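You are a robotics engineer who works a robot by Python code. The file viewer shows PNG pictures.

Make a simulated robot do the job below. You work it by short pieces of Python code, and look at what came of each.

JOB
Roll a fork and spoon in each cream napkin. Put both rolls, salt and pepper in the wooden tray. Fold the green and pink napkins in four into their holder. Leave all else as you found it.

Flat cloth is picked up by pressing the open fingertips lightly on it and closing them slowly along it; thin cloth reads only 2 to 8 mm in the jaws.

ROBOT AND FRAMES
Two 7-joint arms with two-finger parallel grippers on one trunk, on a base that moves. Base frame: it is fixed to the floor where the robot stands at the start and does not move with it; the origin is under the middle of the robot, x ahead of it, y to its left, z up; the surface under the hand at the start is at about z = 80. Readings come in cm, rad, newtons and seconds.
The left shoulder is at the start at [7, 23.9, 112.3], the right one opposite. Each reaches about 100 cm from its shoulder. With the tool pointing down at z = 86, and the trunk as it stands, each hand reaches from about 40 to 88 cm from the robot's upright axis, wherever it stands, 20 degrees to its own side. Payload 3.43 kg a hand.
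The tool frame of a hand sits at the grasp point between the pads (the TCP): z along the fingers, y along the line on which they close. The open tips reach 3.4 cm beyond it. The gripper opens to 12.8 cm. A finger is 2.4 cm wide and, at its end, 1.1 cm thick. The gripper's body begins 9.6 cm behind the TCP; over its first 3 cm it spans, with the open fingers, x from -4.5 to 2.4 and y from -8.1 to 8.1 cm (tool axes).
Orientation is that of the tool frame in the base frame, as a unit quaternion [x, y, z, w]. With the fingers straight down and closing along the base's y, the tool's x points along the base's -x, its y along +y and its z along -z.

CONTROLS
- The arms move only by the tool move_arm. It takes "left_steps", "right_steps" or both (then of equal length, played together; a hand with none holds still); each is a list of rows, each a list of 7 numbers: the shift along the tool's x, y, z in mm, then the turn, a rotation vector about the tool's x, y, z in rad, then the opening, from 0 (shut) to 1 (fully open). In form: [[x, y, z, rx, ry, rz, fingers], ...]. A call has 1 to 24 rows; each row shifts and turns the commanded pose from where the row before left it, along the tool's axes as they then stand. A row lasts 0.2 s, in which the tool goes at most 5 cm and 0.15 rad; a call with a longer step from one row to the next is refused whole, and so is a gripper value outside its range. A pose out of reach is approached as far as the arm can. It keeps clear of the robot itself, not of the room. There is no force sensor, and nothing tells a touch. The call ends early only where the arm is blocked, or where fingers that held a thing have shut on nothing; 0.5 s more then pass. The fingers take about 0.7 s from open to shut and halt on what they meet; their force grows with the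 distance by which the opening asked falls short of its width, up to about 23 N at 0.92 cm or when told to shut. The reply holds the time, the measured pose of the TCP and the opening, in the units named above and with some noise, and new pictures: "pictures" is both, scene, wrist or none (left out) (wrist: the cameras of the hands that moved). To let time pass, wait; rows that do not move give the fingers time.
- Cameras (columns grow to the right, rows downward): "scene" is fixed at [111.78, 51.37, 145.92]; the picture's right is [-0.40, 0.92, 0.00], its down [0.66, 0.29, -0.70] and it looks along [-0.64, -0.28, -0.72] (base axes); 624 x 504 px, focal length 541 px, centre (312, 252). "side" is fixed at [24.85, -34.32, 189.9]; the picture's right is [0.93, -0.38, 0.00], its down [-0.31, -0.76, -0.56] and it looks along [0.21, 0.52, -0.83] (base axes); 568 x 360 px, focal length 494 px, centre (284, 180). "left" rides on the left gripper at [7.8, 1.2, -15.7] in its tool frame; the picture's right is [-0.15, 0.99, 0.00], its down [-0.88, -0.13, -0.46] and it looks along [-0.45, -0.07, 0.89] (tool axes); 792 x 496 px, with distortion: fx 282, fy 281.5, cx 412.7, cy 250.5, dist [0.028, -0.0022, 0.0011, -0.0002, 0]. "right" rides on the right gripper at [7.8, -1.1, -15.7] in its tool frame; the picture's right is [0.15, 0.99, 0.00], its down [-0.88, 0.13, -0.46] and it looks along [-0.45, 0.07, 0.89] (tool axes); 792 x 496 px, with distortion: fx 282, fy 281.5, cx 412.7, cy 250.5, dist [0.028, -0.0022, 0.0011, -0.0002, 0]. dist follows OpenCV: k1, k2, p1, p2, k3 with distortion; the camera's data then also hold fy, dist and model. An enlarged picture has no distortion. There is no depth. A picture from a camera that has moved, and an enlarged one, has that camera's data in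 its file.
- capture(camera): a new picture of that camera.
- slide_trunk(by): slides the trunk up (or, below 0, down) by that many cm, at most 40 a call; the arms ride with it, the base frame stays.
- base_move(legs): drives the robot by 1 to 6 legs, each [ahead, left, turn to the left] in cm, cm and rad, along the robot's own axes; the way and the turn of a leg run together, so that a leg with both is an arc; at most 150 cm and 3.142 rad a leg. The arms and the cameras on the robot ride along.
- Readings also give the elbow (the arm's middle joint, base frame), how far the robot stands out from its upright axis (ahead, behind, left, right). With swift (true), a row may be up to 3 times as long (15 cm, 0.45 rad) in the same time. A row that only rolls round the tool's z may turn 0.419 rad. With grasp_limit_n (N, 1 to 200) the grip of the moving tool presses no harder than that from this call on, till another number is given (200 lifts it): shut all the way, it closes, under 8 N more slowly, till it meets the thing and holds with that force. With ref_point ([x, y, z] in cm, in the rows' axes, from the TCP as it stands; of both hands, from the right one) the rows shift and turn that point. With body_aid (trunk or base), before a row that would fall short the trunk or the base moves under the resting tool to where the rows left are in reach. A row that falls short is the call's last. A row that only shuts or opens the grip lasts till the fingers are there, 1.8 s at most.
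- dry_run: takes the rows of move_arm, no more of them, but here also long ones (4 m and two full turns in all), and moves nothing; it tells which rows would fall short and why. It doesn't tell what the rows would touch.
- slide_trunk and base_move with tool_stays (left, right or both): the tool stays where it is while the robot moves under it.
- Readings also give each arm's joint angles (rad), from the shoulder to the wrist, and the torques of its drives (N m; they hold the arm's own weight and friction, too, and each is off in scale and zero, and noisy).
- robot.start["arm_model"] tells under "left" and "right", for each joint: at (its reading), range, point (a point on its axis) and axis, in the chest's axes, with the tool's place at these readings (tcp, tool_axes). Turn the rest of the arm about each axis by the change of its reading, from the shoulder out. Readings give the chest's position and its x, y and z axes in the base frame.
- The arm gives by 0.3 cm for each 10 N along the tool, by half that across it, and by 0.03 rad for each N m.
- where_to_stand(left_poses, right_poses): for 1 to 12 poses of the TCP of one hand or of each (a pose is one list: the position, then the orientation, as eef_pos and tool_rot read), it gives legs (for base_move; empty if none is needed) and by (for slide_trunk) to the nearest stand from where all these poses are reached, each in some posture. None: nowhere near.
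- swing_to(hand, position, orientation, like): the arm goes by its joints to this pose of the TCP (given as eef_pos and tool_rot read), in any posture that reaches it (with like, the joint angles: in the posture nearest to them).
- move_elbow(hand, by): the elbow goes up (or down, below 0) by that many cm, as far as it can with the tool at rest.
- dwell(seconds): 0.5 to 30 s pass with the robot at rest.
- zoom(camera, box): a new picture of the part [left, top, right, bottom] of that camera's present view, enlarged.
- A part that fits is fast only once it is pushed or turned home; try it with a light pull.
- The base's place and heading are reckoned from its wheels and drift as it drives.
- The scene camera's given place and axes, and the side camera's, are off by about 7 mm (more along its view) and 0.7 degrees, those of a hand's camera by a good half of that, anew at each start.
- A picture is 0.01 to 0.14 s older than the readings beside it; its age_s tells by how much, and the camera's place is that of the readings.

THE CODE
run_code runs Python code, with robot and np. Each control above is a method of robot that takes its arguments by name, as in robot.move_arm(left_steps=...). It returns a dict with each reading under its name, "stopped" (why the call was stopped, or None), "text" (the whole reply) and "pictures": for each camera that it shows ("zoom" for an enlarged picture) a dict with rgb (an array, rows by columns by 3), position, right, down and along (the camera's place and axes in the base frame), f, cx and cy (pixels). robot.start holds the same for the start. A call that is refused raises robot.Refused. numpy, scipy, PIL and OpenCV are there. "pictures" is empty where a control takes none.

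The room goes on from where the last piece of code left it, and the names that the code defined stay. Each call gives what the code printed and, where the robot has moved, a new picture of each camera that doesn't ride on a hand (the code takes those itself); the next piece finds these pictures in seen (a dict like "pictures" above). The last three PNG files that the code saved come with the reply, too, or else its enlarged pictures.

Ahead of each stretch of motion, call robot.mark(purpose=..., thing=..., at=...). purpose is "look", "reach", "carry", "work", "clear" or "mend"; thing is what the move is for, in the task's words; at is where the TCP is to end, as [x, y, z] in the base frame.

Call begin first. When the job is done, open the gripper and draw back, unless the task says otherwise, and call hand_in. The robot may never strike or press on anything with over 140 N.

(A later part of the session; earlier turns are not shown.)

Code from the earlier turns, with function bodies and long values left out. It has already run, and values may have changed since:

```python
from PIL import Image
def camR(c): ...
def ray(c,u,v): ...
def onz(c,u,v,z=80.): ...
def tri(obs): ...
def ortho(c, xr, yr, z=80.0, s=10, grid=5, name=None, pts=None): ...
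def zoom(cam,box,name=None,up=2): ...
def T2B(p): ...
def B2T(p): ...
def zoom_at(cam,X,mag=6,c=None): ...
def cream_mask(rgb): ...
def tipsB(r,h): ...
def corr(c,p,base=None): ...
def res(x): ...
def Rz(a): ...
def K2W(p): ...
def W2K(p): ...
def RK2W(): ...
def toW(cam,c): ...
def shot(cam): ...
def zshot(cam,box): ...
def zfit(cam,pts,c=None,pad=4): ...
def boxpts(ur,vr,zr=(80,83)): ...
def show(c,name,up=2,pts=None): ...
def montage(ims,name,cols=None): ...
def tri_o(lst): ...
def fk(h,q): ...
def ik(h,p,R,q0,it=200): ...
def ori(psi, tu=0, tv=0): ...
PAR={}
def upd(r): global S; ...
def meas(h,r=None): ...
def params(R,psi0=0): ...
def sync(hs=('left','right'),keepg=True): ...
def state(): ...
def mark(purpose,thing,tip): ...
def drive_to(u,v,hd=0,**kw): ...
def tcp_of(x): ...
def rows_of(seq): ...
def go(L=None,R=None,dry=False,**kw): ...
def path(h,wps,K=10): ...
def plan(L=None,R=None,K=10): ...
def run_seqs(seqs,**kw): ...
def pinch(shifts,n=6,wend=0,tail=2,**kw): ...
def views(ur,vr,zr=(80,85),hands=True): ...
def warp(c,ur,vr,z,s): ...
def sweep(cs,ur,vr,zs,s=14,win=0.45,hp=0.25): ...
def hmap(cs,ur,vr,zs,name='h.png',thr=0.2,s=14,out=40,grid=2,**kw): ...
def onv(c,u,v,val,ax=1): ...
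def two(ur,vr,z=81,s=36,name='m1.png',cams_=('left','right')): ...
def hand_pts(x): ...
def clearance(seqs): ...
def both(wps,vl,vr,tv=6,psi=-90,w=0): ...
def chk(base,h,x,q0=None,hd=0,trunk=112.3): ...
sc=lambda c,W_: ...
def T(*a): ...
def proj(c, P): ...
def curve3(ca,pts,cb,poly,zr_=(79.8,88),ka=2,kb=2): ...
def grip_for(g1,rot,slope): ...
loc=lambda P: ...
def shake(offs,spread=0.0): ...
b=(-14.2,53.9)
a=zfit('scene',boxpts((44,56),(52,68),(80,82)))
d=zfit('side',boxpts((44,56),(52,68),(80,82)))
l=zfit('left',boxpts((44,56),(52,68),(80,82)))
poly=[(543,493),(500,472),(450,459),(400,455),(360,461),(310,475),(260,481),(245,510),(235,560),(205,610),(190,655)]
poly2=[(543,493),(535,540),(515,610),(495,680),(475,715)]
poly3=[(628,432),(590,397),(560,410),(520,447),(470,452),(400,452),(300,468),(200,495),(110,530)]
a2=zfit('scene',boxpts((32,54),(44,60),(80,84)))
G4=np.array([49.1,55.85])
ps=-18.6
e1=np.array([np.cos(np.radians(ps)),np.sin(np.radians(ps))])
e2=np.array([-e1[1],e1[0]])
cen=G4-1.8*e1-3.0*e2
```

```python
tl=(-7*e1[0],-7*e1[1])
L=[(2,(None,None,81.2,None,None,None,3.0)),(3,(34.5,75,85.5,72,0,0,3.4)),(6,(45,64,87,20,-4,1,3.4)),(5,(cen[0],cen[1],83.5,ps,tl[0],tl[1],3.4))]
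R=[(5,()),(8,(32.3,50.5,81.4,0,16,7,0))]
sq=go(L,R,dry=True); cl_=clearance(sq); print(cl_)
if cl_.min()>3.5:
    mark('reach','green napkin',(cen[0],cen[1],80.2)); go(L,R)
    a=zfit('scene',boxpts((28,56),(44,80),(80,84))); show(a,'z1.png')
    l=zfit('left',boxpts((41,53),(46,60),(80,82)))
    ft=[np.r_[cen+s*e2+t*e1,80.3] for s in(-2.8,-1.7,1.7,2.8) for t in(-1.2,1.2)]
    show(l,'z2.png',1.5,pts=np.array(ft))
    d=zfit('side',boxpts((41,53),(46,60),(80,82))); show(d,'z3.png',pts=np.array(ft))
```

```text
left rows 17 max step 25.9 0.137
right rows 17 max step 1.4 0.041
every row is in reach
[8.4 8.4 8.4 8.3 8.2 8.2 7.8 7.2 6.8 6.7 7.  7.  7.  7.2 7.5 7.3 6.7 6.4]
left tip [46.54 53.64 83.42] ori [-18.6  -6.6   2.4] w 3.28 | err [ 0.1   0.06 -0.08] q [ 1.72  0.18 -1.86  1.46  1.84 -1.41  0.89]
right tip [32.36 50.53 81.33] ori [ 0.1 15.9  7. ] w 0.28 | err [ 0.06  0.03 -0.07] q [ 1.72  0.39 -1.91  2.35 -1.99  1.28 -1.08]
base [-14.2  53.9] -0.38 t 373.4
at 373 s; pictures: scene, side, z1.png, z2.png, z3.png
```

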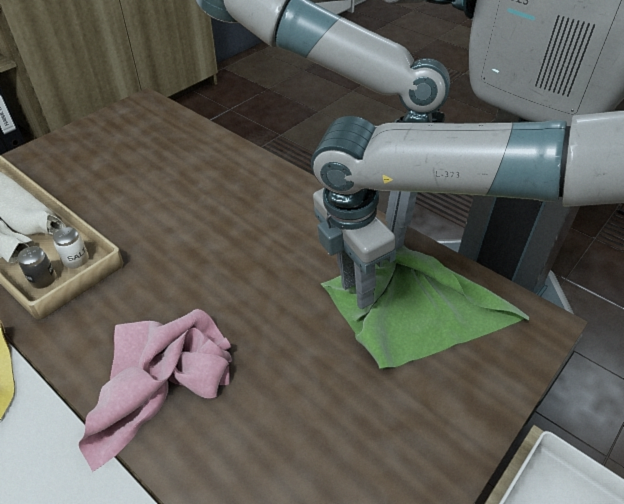

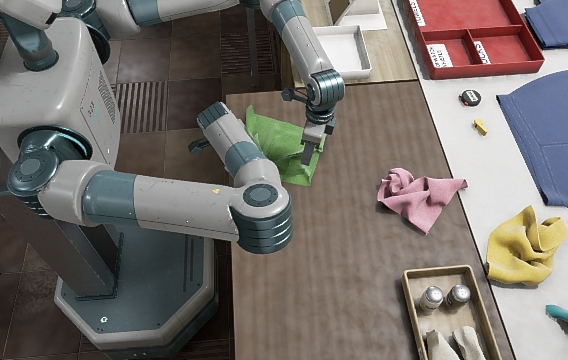

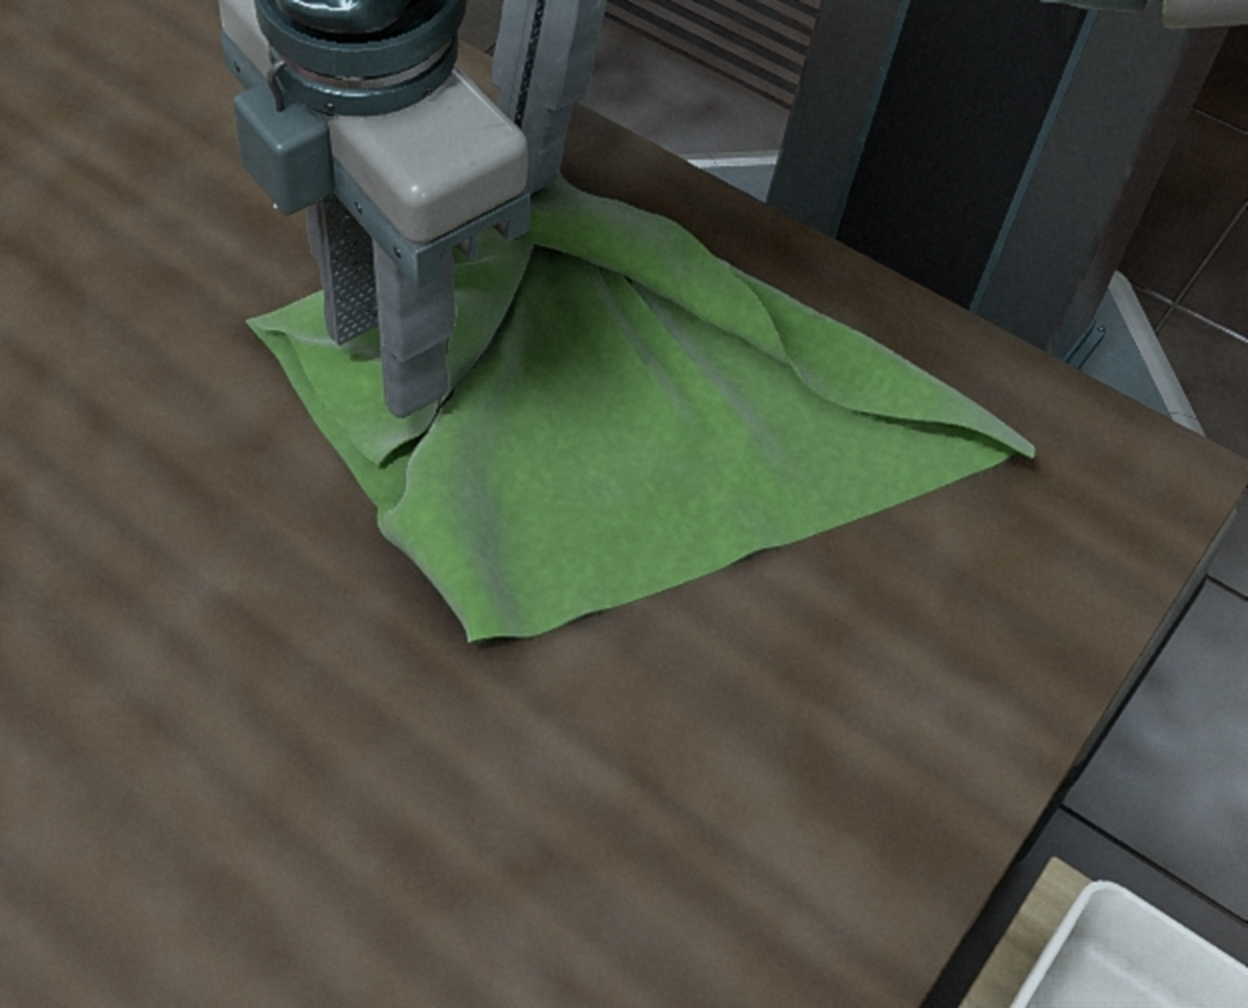

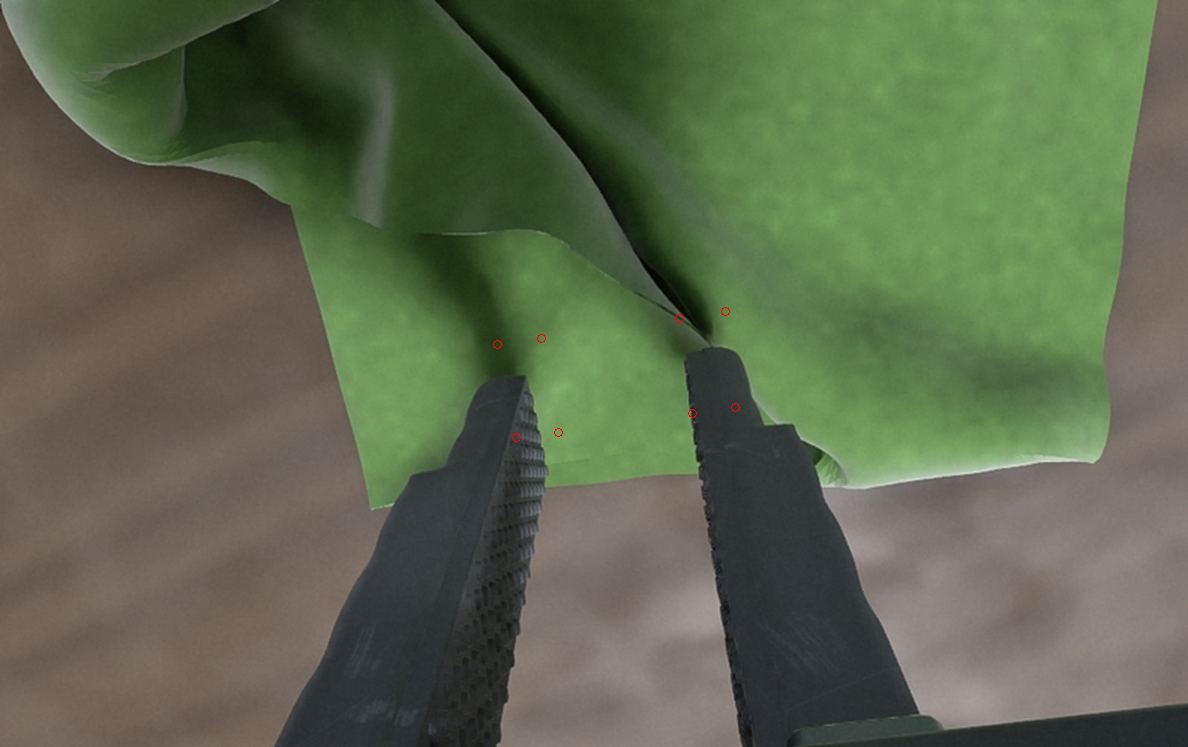

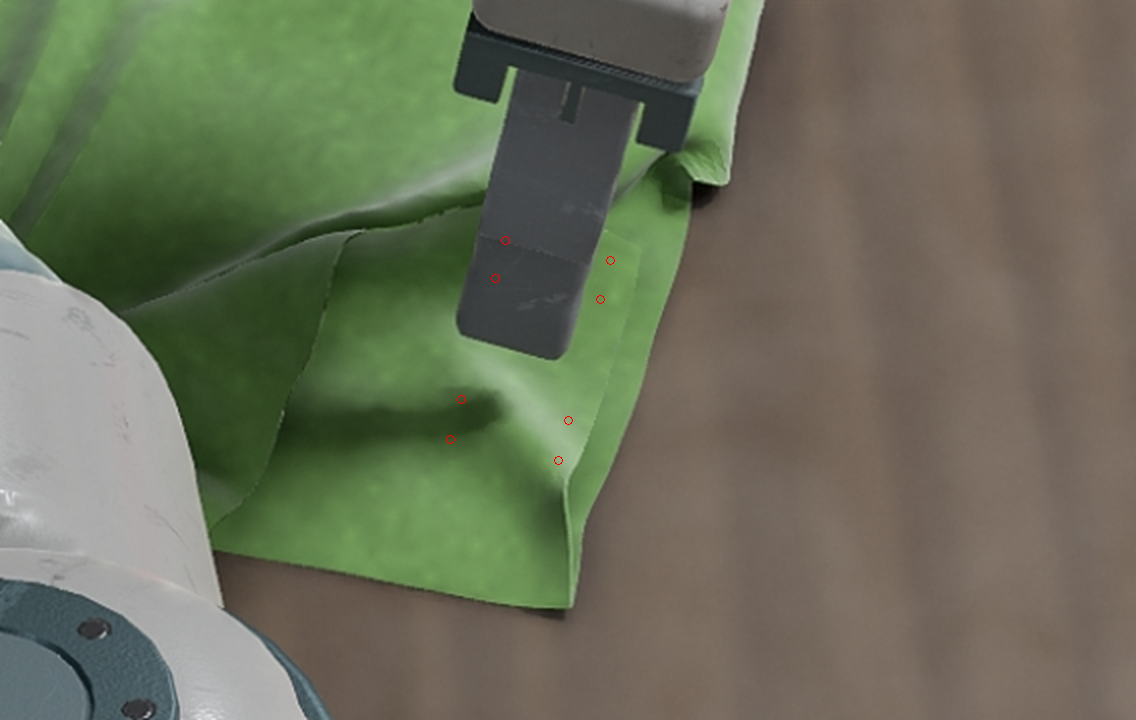

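```python
c1=cen-1.0*e2+0.2*e1; c2=cen-0.35*e2+0.15*e1
go([(2,(c1[0],c1[1],81.8,None,None,None,3.4)),(3,(c2[0],c2[1],80.2,None,None,None,3.4))],None)
pinch({'left':-1.45*e2},grasp_limit_n=15)
p=PAR['left']
mark('work','green napkin',(57.5,52,86))
go([(4,(p[0]+1.5,p[1],83.5,-16,-5,2,0))],None)
a=zfit('scene',boxpts((36,56),(44,62),(80,86))); show(a,'z1.png')
l=zfit('left',boxpts((41,53),(46,60),(80,84))); show(l,'z2.png',1.5)
d=zfit('side',boxpts((41,53),(44,60),(80,84))); show(d,'z3.png')
```

```text
left tip [46.6  53.2  80.35] ori [-18.7  -6.5   2.2] w 3.28 | err [ 0.13 -0.    0.15] q [ 1.67  0.17 -1.87  1.44  1.81 -1.38  0.89]
right tip [32.33 50.52 81.36] ori [ 0.1 15.9  7. ] w 0.28 | err [ 0.03  0.02 -0.04] q [ 1.72  0.39 -1.91  2.35 -1.99  1.28 -1.08]
base [-14.2  53.9] -0.38 t 374.8
left tip [46.21 51.91 80.35] ori [-18.7  -6.4   2.5] w 0.22 | err [0.2  0.08 0.15] q [ 1.69  0.14 -1.88  1.44  1.82 -1.37  0.91]
right tip [32.35 50.52 81.34] ori [ 0.1 15.9  7. ] w 0.28 | err [ 0.05  0.02 -0.06] q [ 1.72  0.39 -1.91  2.35 -1.98  1.28 -1.08]
base [-14.2  53.9] -0.38 t 377.6
left tip [47.59 51.93 83.47] ori [-16.   -5.1   2.1] w 0.22 | err [ 0.09  0.1  -0.03] q [ 1.72  0.15 -1.86  1.42  1.83 -1.4   0.94]
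right tip [32.36 50.53 81.35] ori [ 0.1 15.9  7. ] w 0.28 | err [ 0.06  0.03 -0.05] q [ 1.72  0.39 -1.91  2.35 -1.98  1.28 -1.08]
base [-14.2  53.9] -0.38 t 378.9
at 379 s; pictures: scene, side, z1.png, z2.png, z3.png
```

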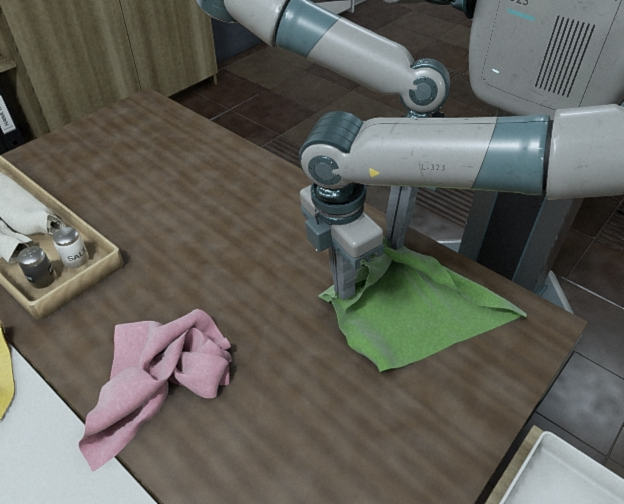

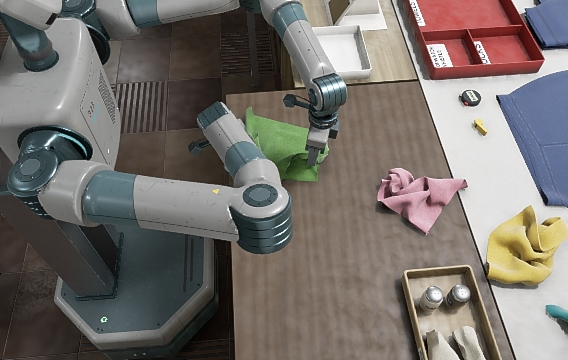

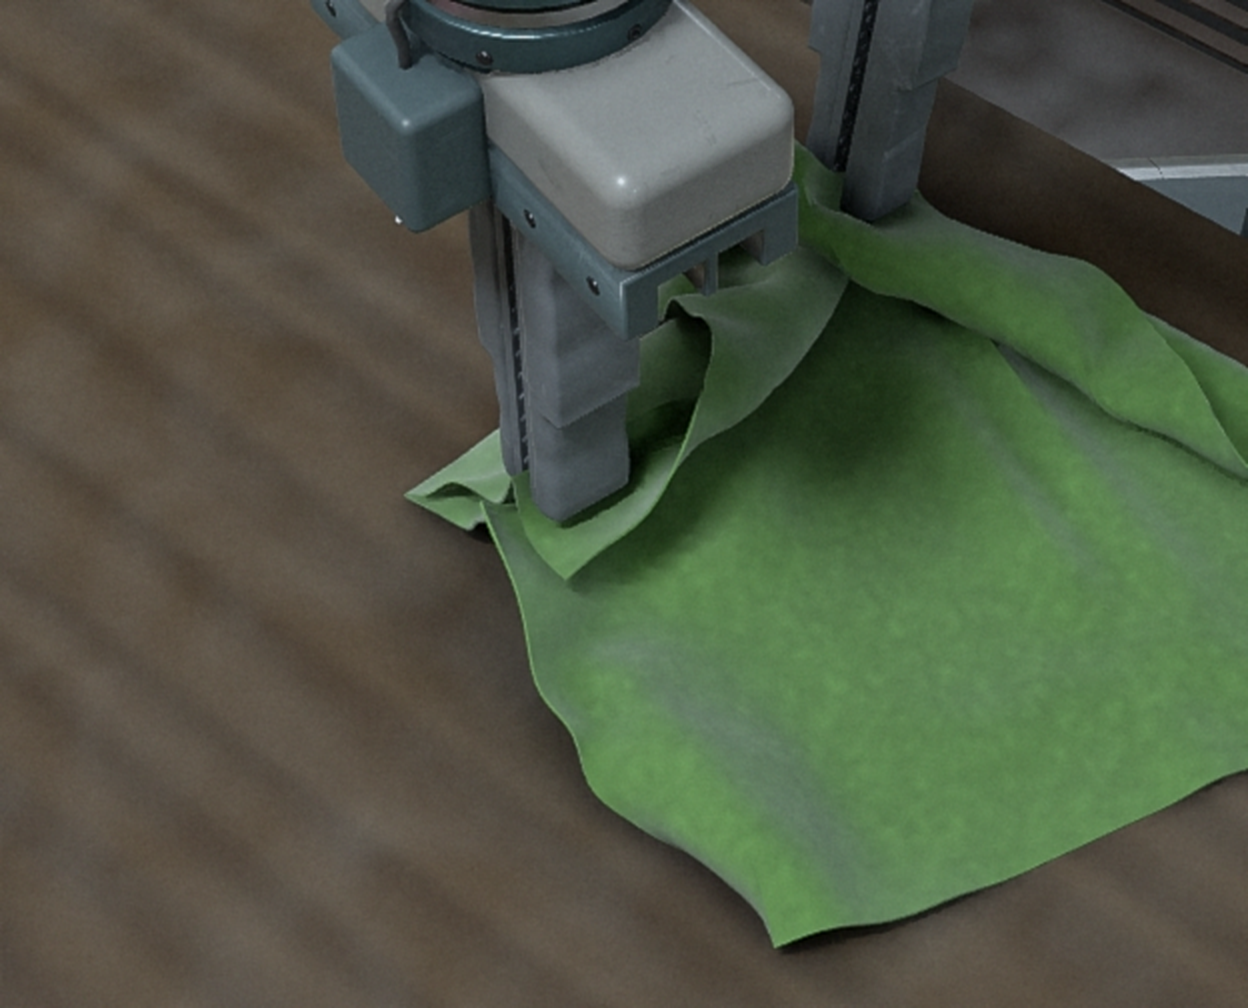

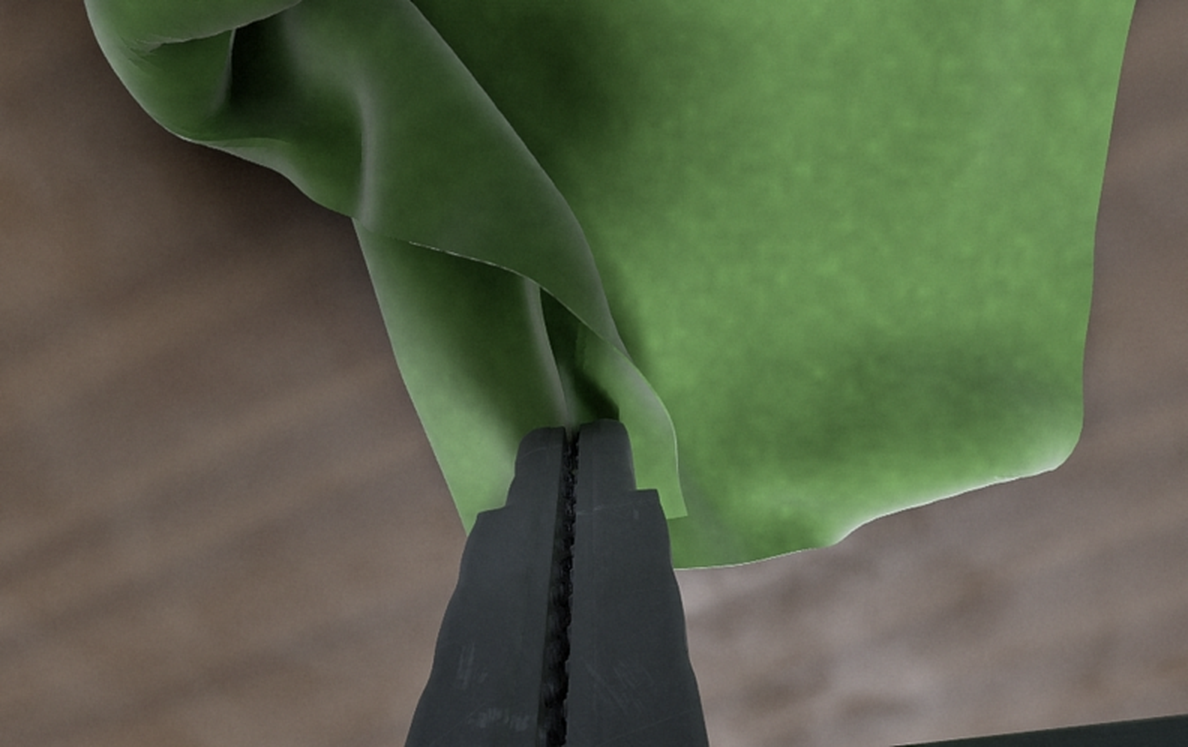

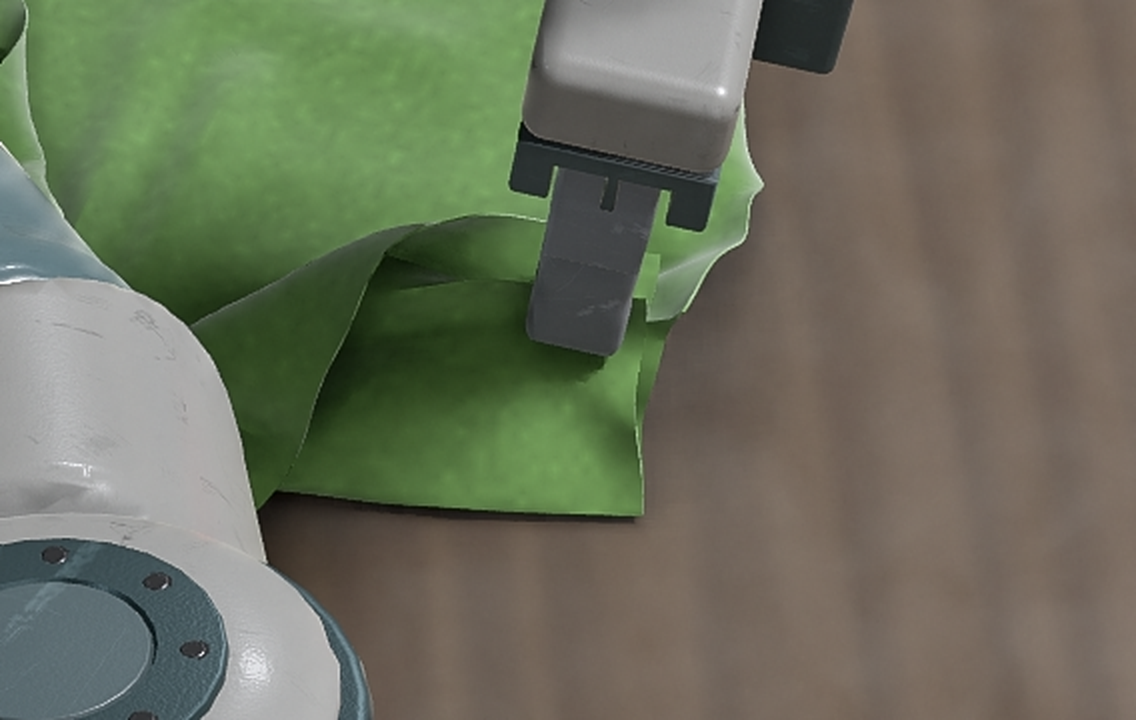

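```python
a=zfit('scene',boxpts((45,52),(48,55),(80,85))); show(a,'z1.png')
d=zfit('side',boxpts((45,52),(48,55),(80,85))); show(d,'z3.png')
r=zfit('right',boxpts((44,52),(46,58),(80,86))); show(r,'z2.png',1.5)
```

```text
at 379 s; pictures: z1.png, z3.png, z2.png
```

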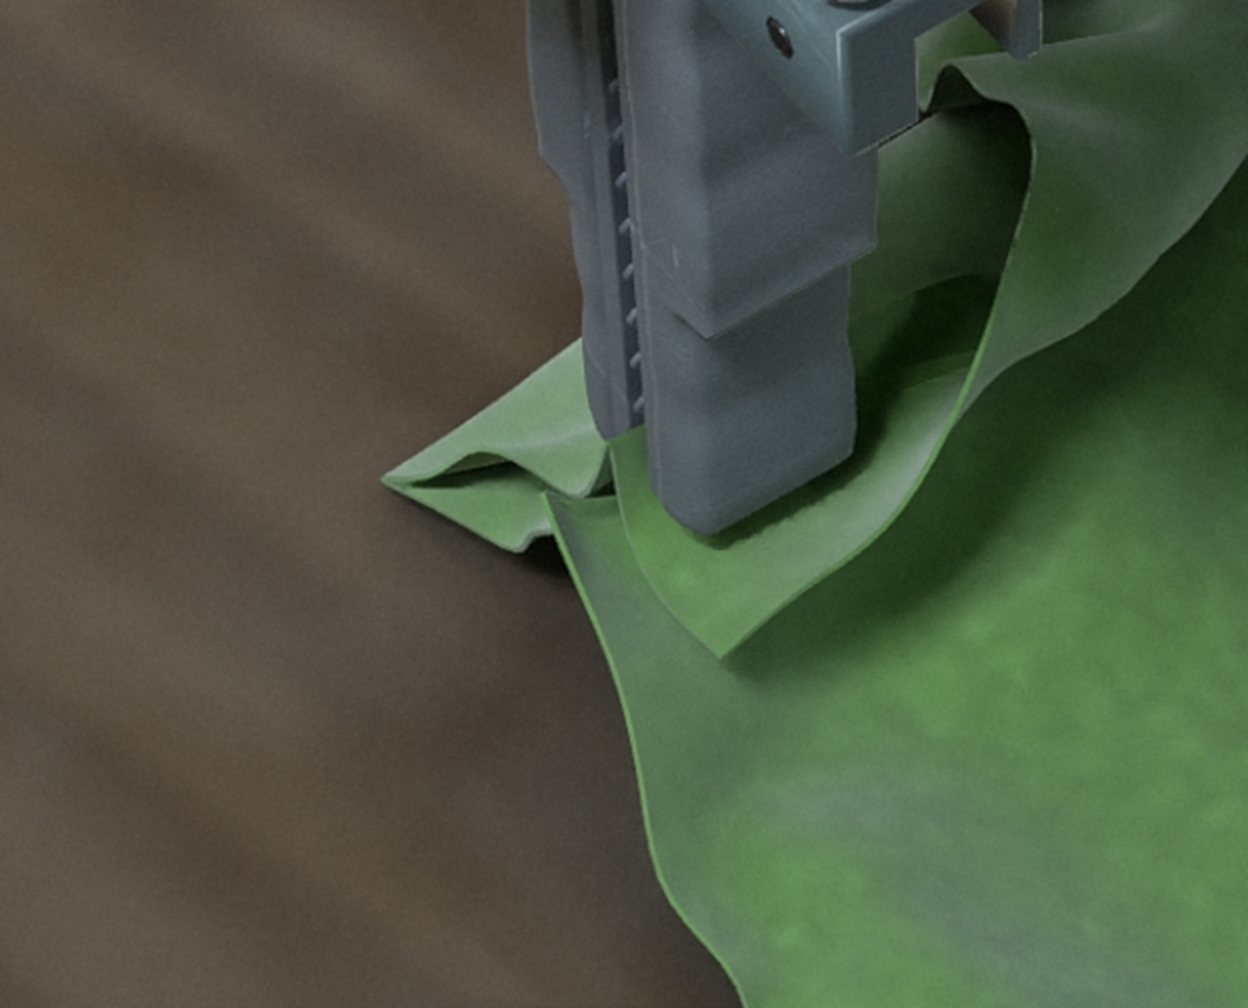

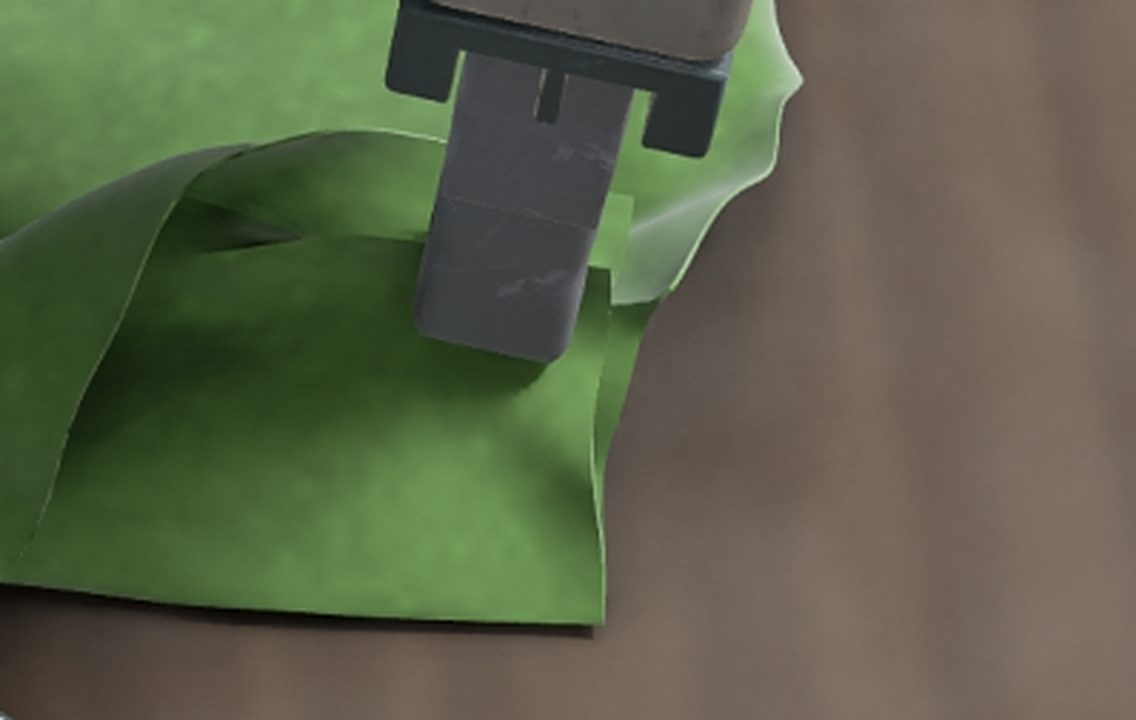

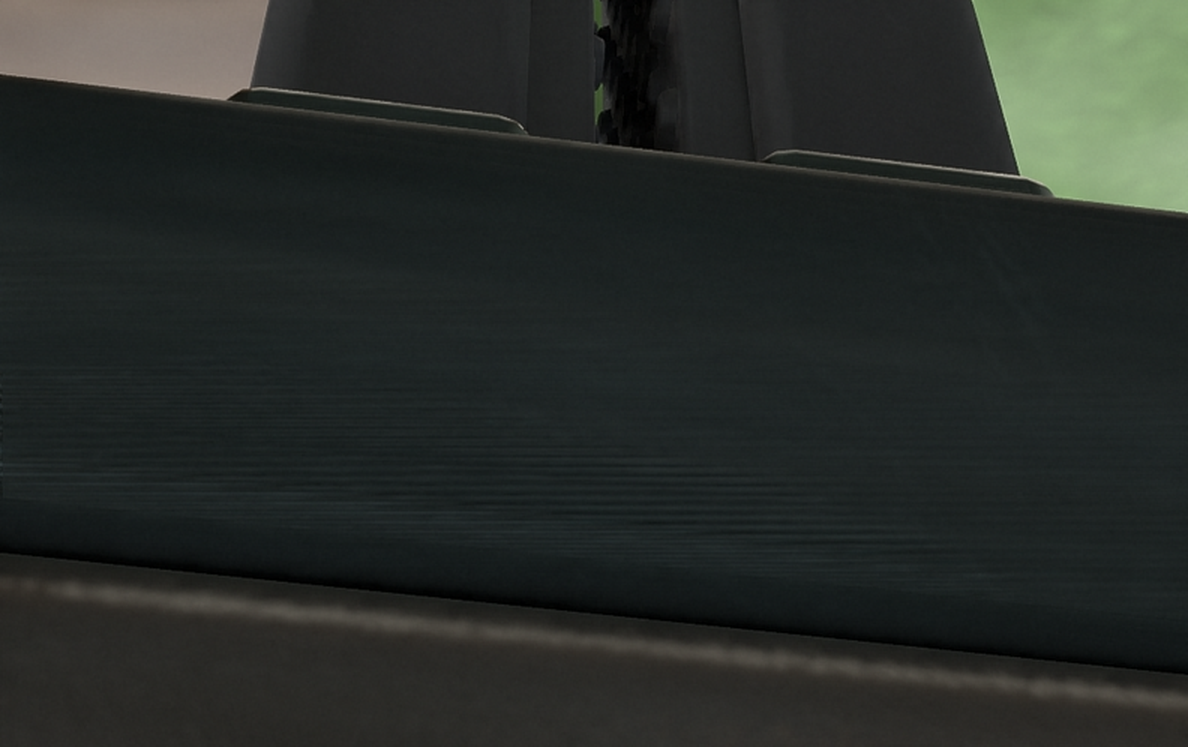

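```python
go([(5,(52,51,88.5,-8,-2,0,0))],[(5,(32.3,50.5,83,0,12,5,0))])
a=zfit('scene',boxpts((40,56),(44,62),(80,90))); show(a,'z1.png')
d=zfit('side',boxpts((42,56),(44,60),(80,90))); show(d,'z3.png')
```

```text
left tip [51.94 51.05 88.31] ori [-8.  -2.4 -0.1] w 0.22 | err [-0.06  0.05 -0.19] q [ 1.78  0.12 -1.83  1.28  1.87 -1.42  0.97]
right tip [32.57 50.52 83.03] ori [-0.  12.5  5. ] w 0.26 | err [0.27 0.02 0.03] q [ 1.77  0.39 -1.88  2.3  -1.84  1.28 -1.17]
base [-14.2  53.9] -0.38 t 380.5
at 381 s; pictures: scene, side, z1.png, z3.png
```

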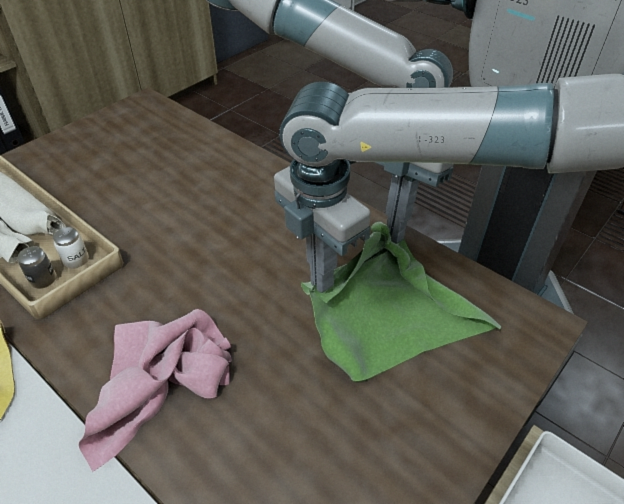

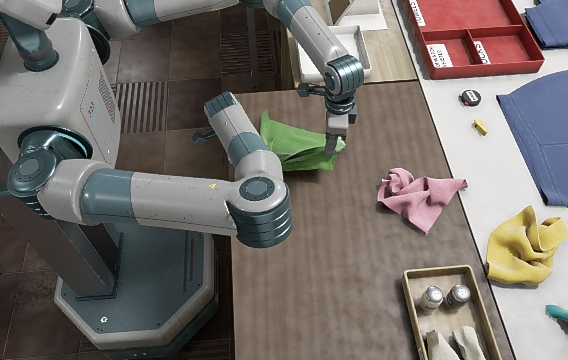

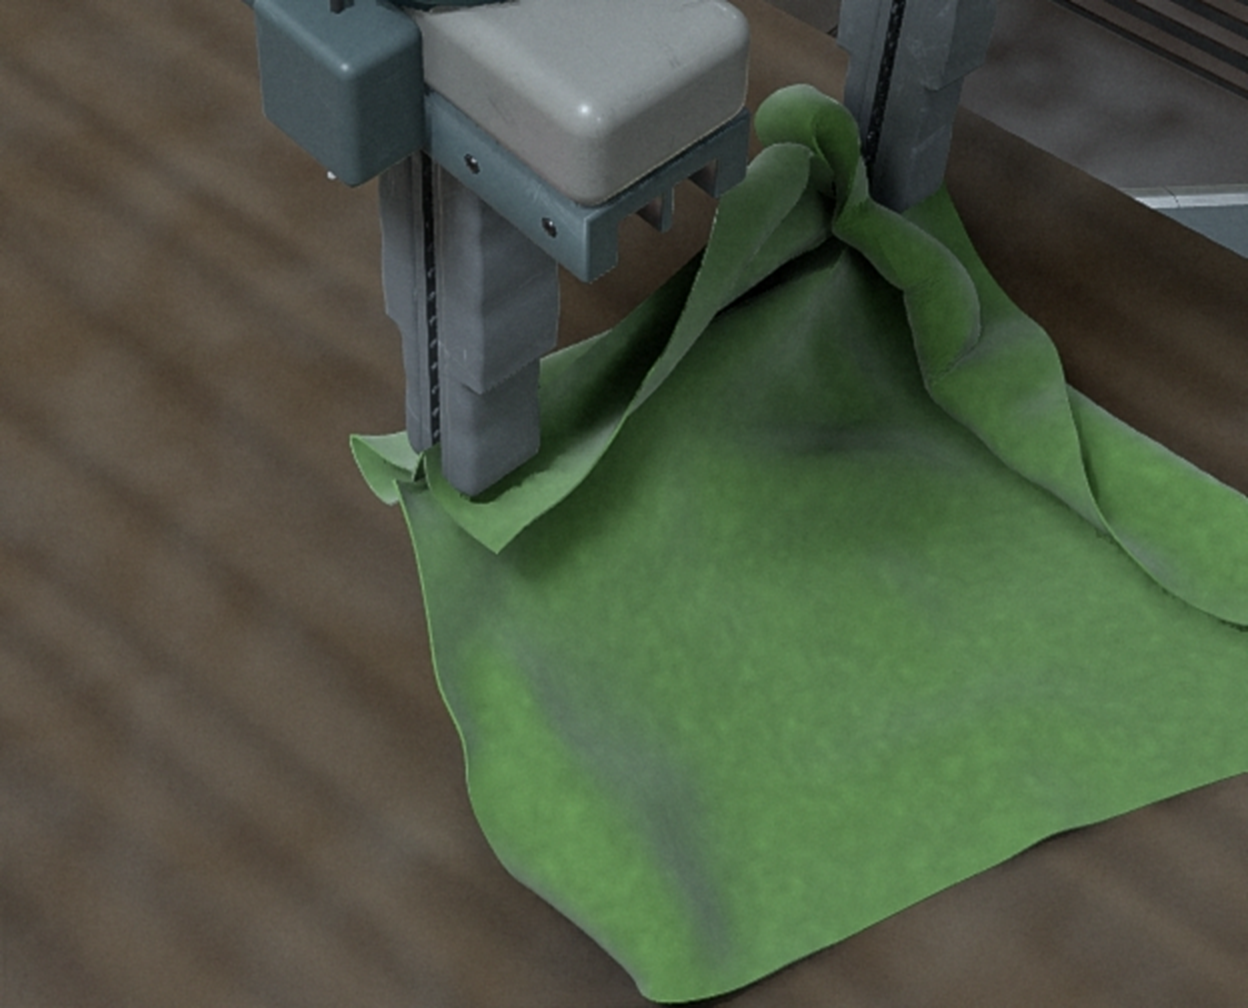

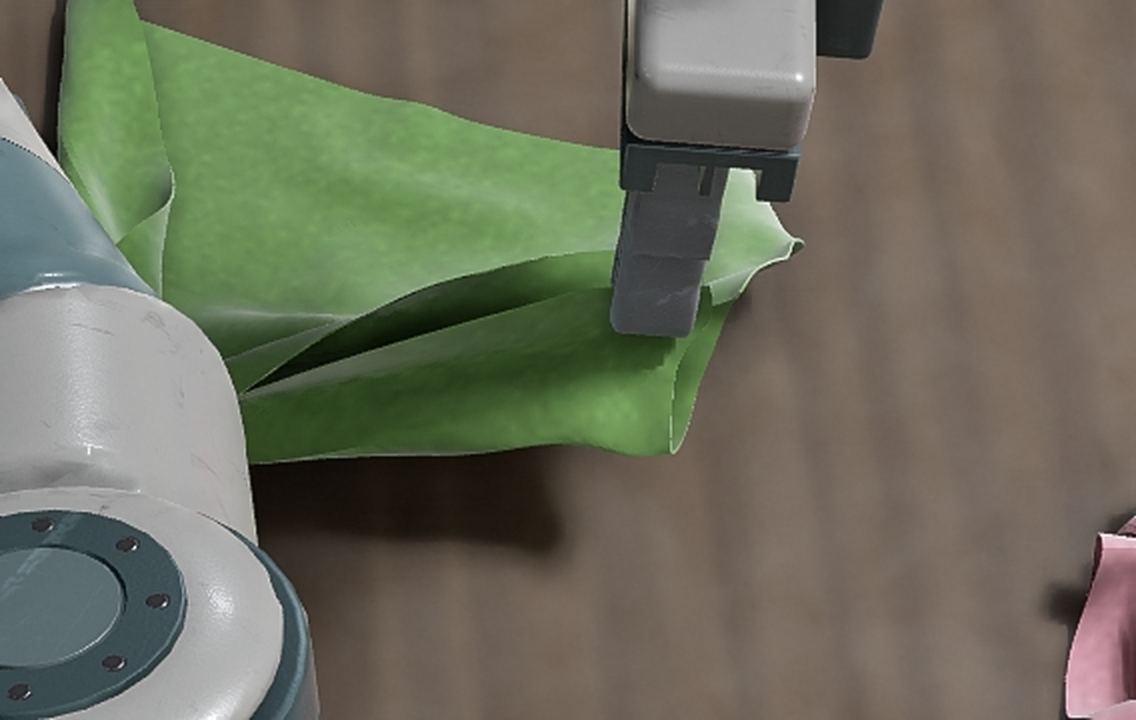

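```python
a=zfit('scene',boxpts((29,38),(46,55),(80,87))); show(a,'z1.png')
l=zfit('left',boxpts((29,40),(44,57),(80,87))); show(l,'z2.png',1.5)
r=zfit('right',boxpts((28,40),(44,57),(80,86))); show(r,'z3.png',1.5)
```

```text
at 381 s; pictures: z1.png, z2.png, z3.png
```

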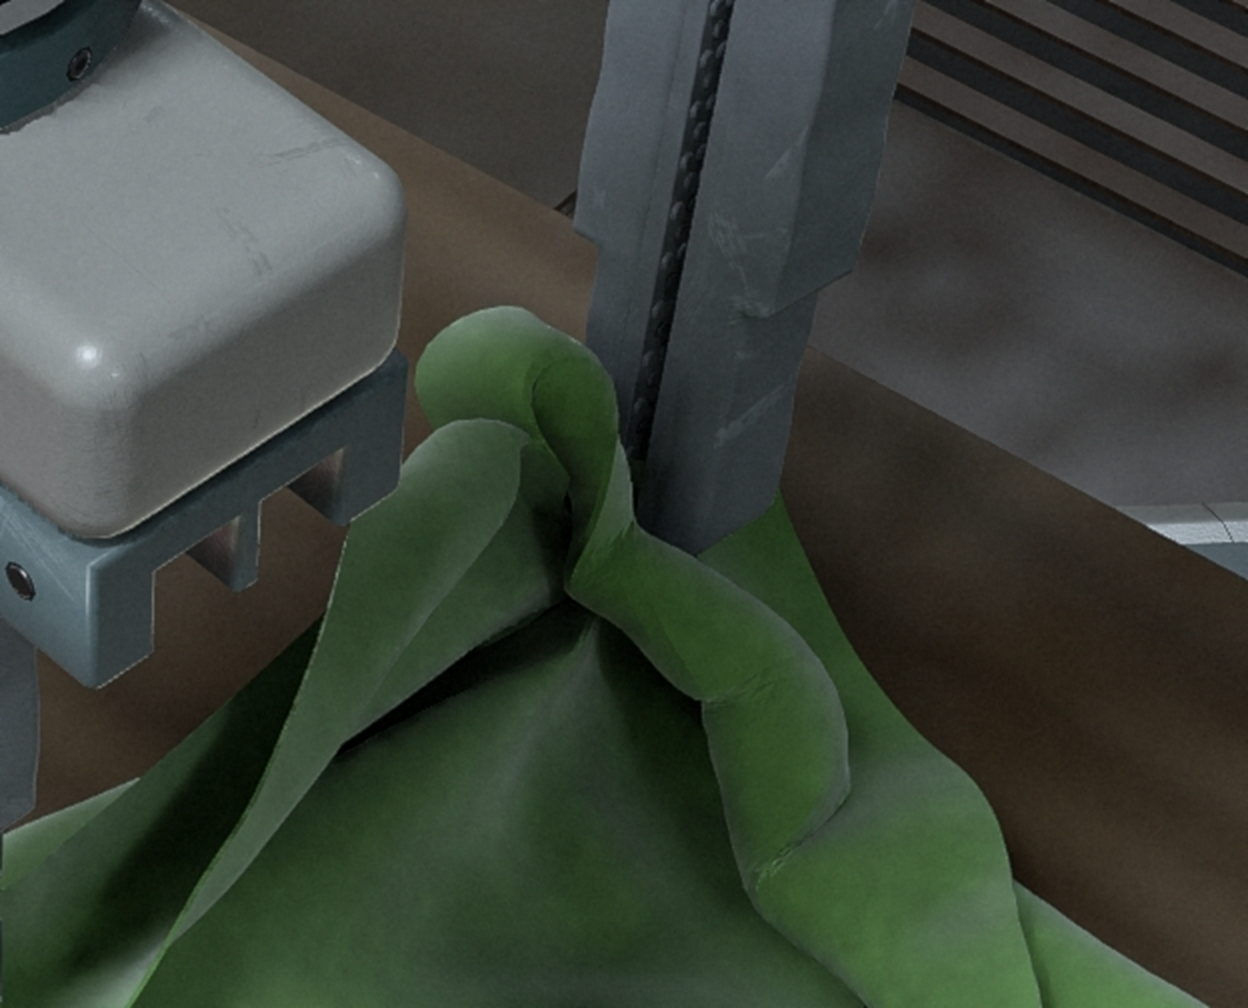

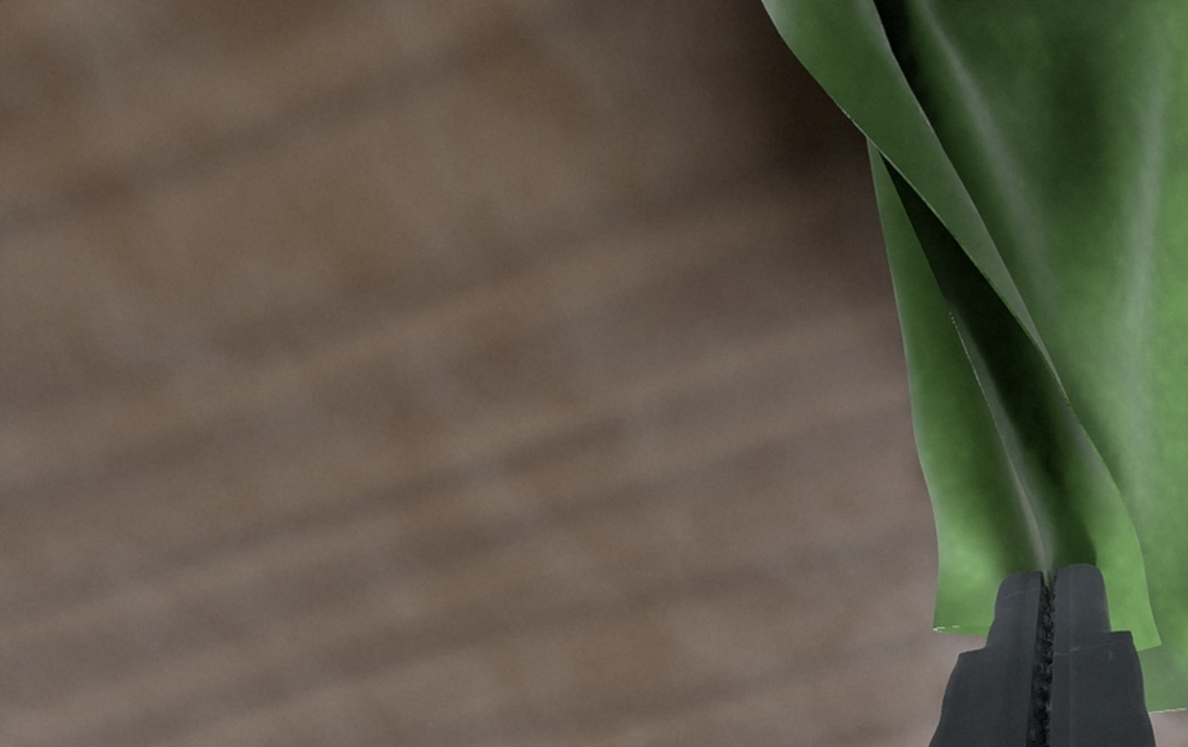

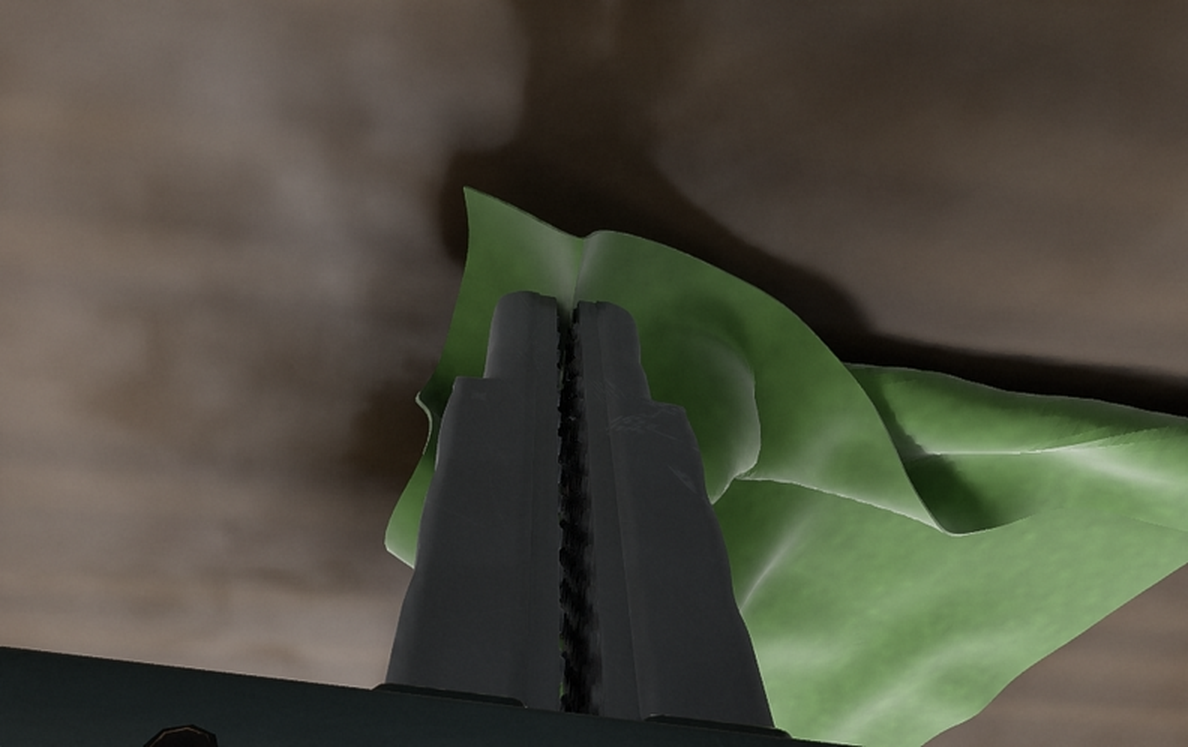

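```python
L=[(4,(52.5,56,95,-4,0,0,0)),(6,(53.5,66,111,0,0,0,0))]
R=[(4,(33.5,55.5,93,0,10,2,0)),(6,(35,66,111,0,8,0,0))]
sq=go(L,R,dry=True); cl_=clearance(sq); print(cl_)
if cl_.min()>3:
    mark('mend','green napkin',(53.5,66,111)); go(L,R)
    a=zfit('scene',boxpts((30,60),(56,74),(80,112))); show(a,'z1.png')
    d=zfit('side',boxpts((30,60),(56,74),(80,112))); show(d,'z3.png')
    cl=shot('left'); cr=shot('right')
    montage([Image.fromarray(cl['rgb']),Image.fromarray(cr['rgb'])],'z2.png',1)
```

```text
left rows 10 max step 37.1 0.023
right rows 10 max step 38.3 0.018
every row is in reach
[9.6 8.9 8.  7.2 6.6 6.2 5.9 5.6 5.4 5.3 5.2]
left tip [ 53.68  66.22 110.97] ori [0.1 0.2 0.1] w 0.22 | err [ 0.18  0.22 -0.03] q [ 2.07  0.35 -1.75  1.22  2.   -1.73  0.87]
right tip [ 35.04  66.09 110.94] ori [-0.1  7.8  0. ] w 0.26 | err [ 0.04  0.09 -0.06] q [ 2.14  0.02 -1.53  1.6  -1.14  1.6  -1.54]
base [-14.2  53.9] -0.38 t 383.4
at 387 s; pictures: scene, side, z1.png, z3.png, z2.png
```

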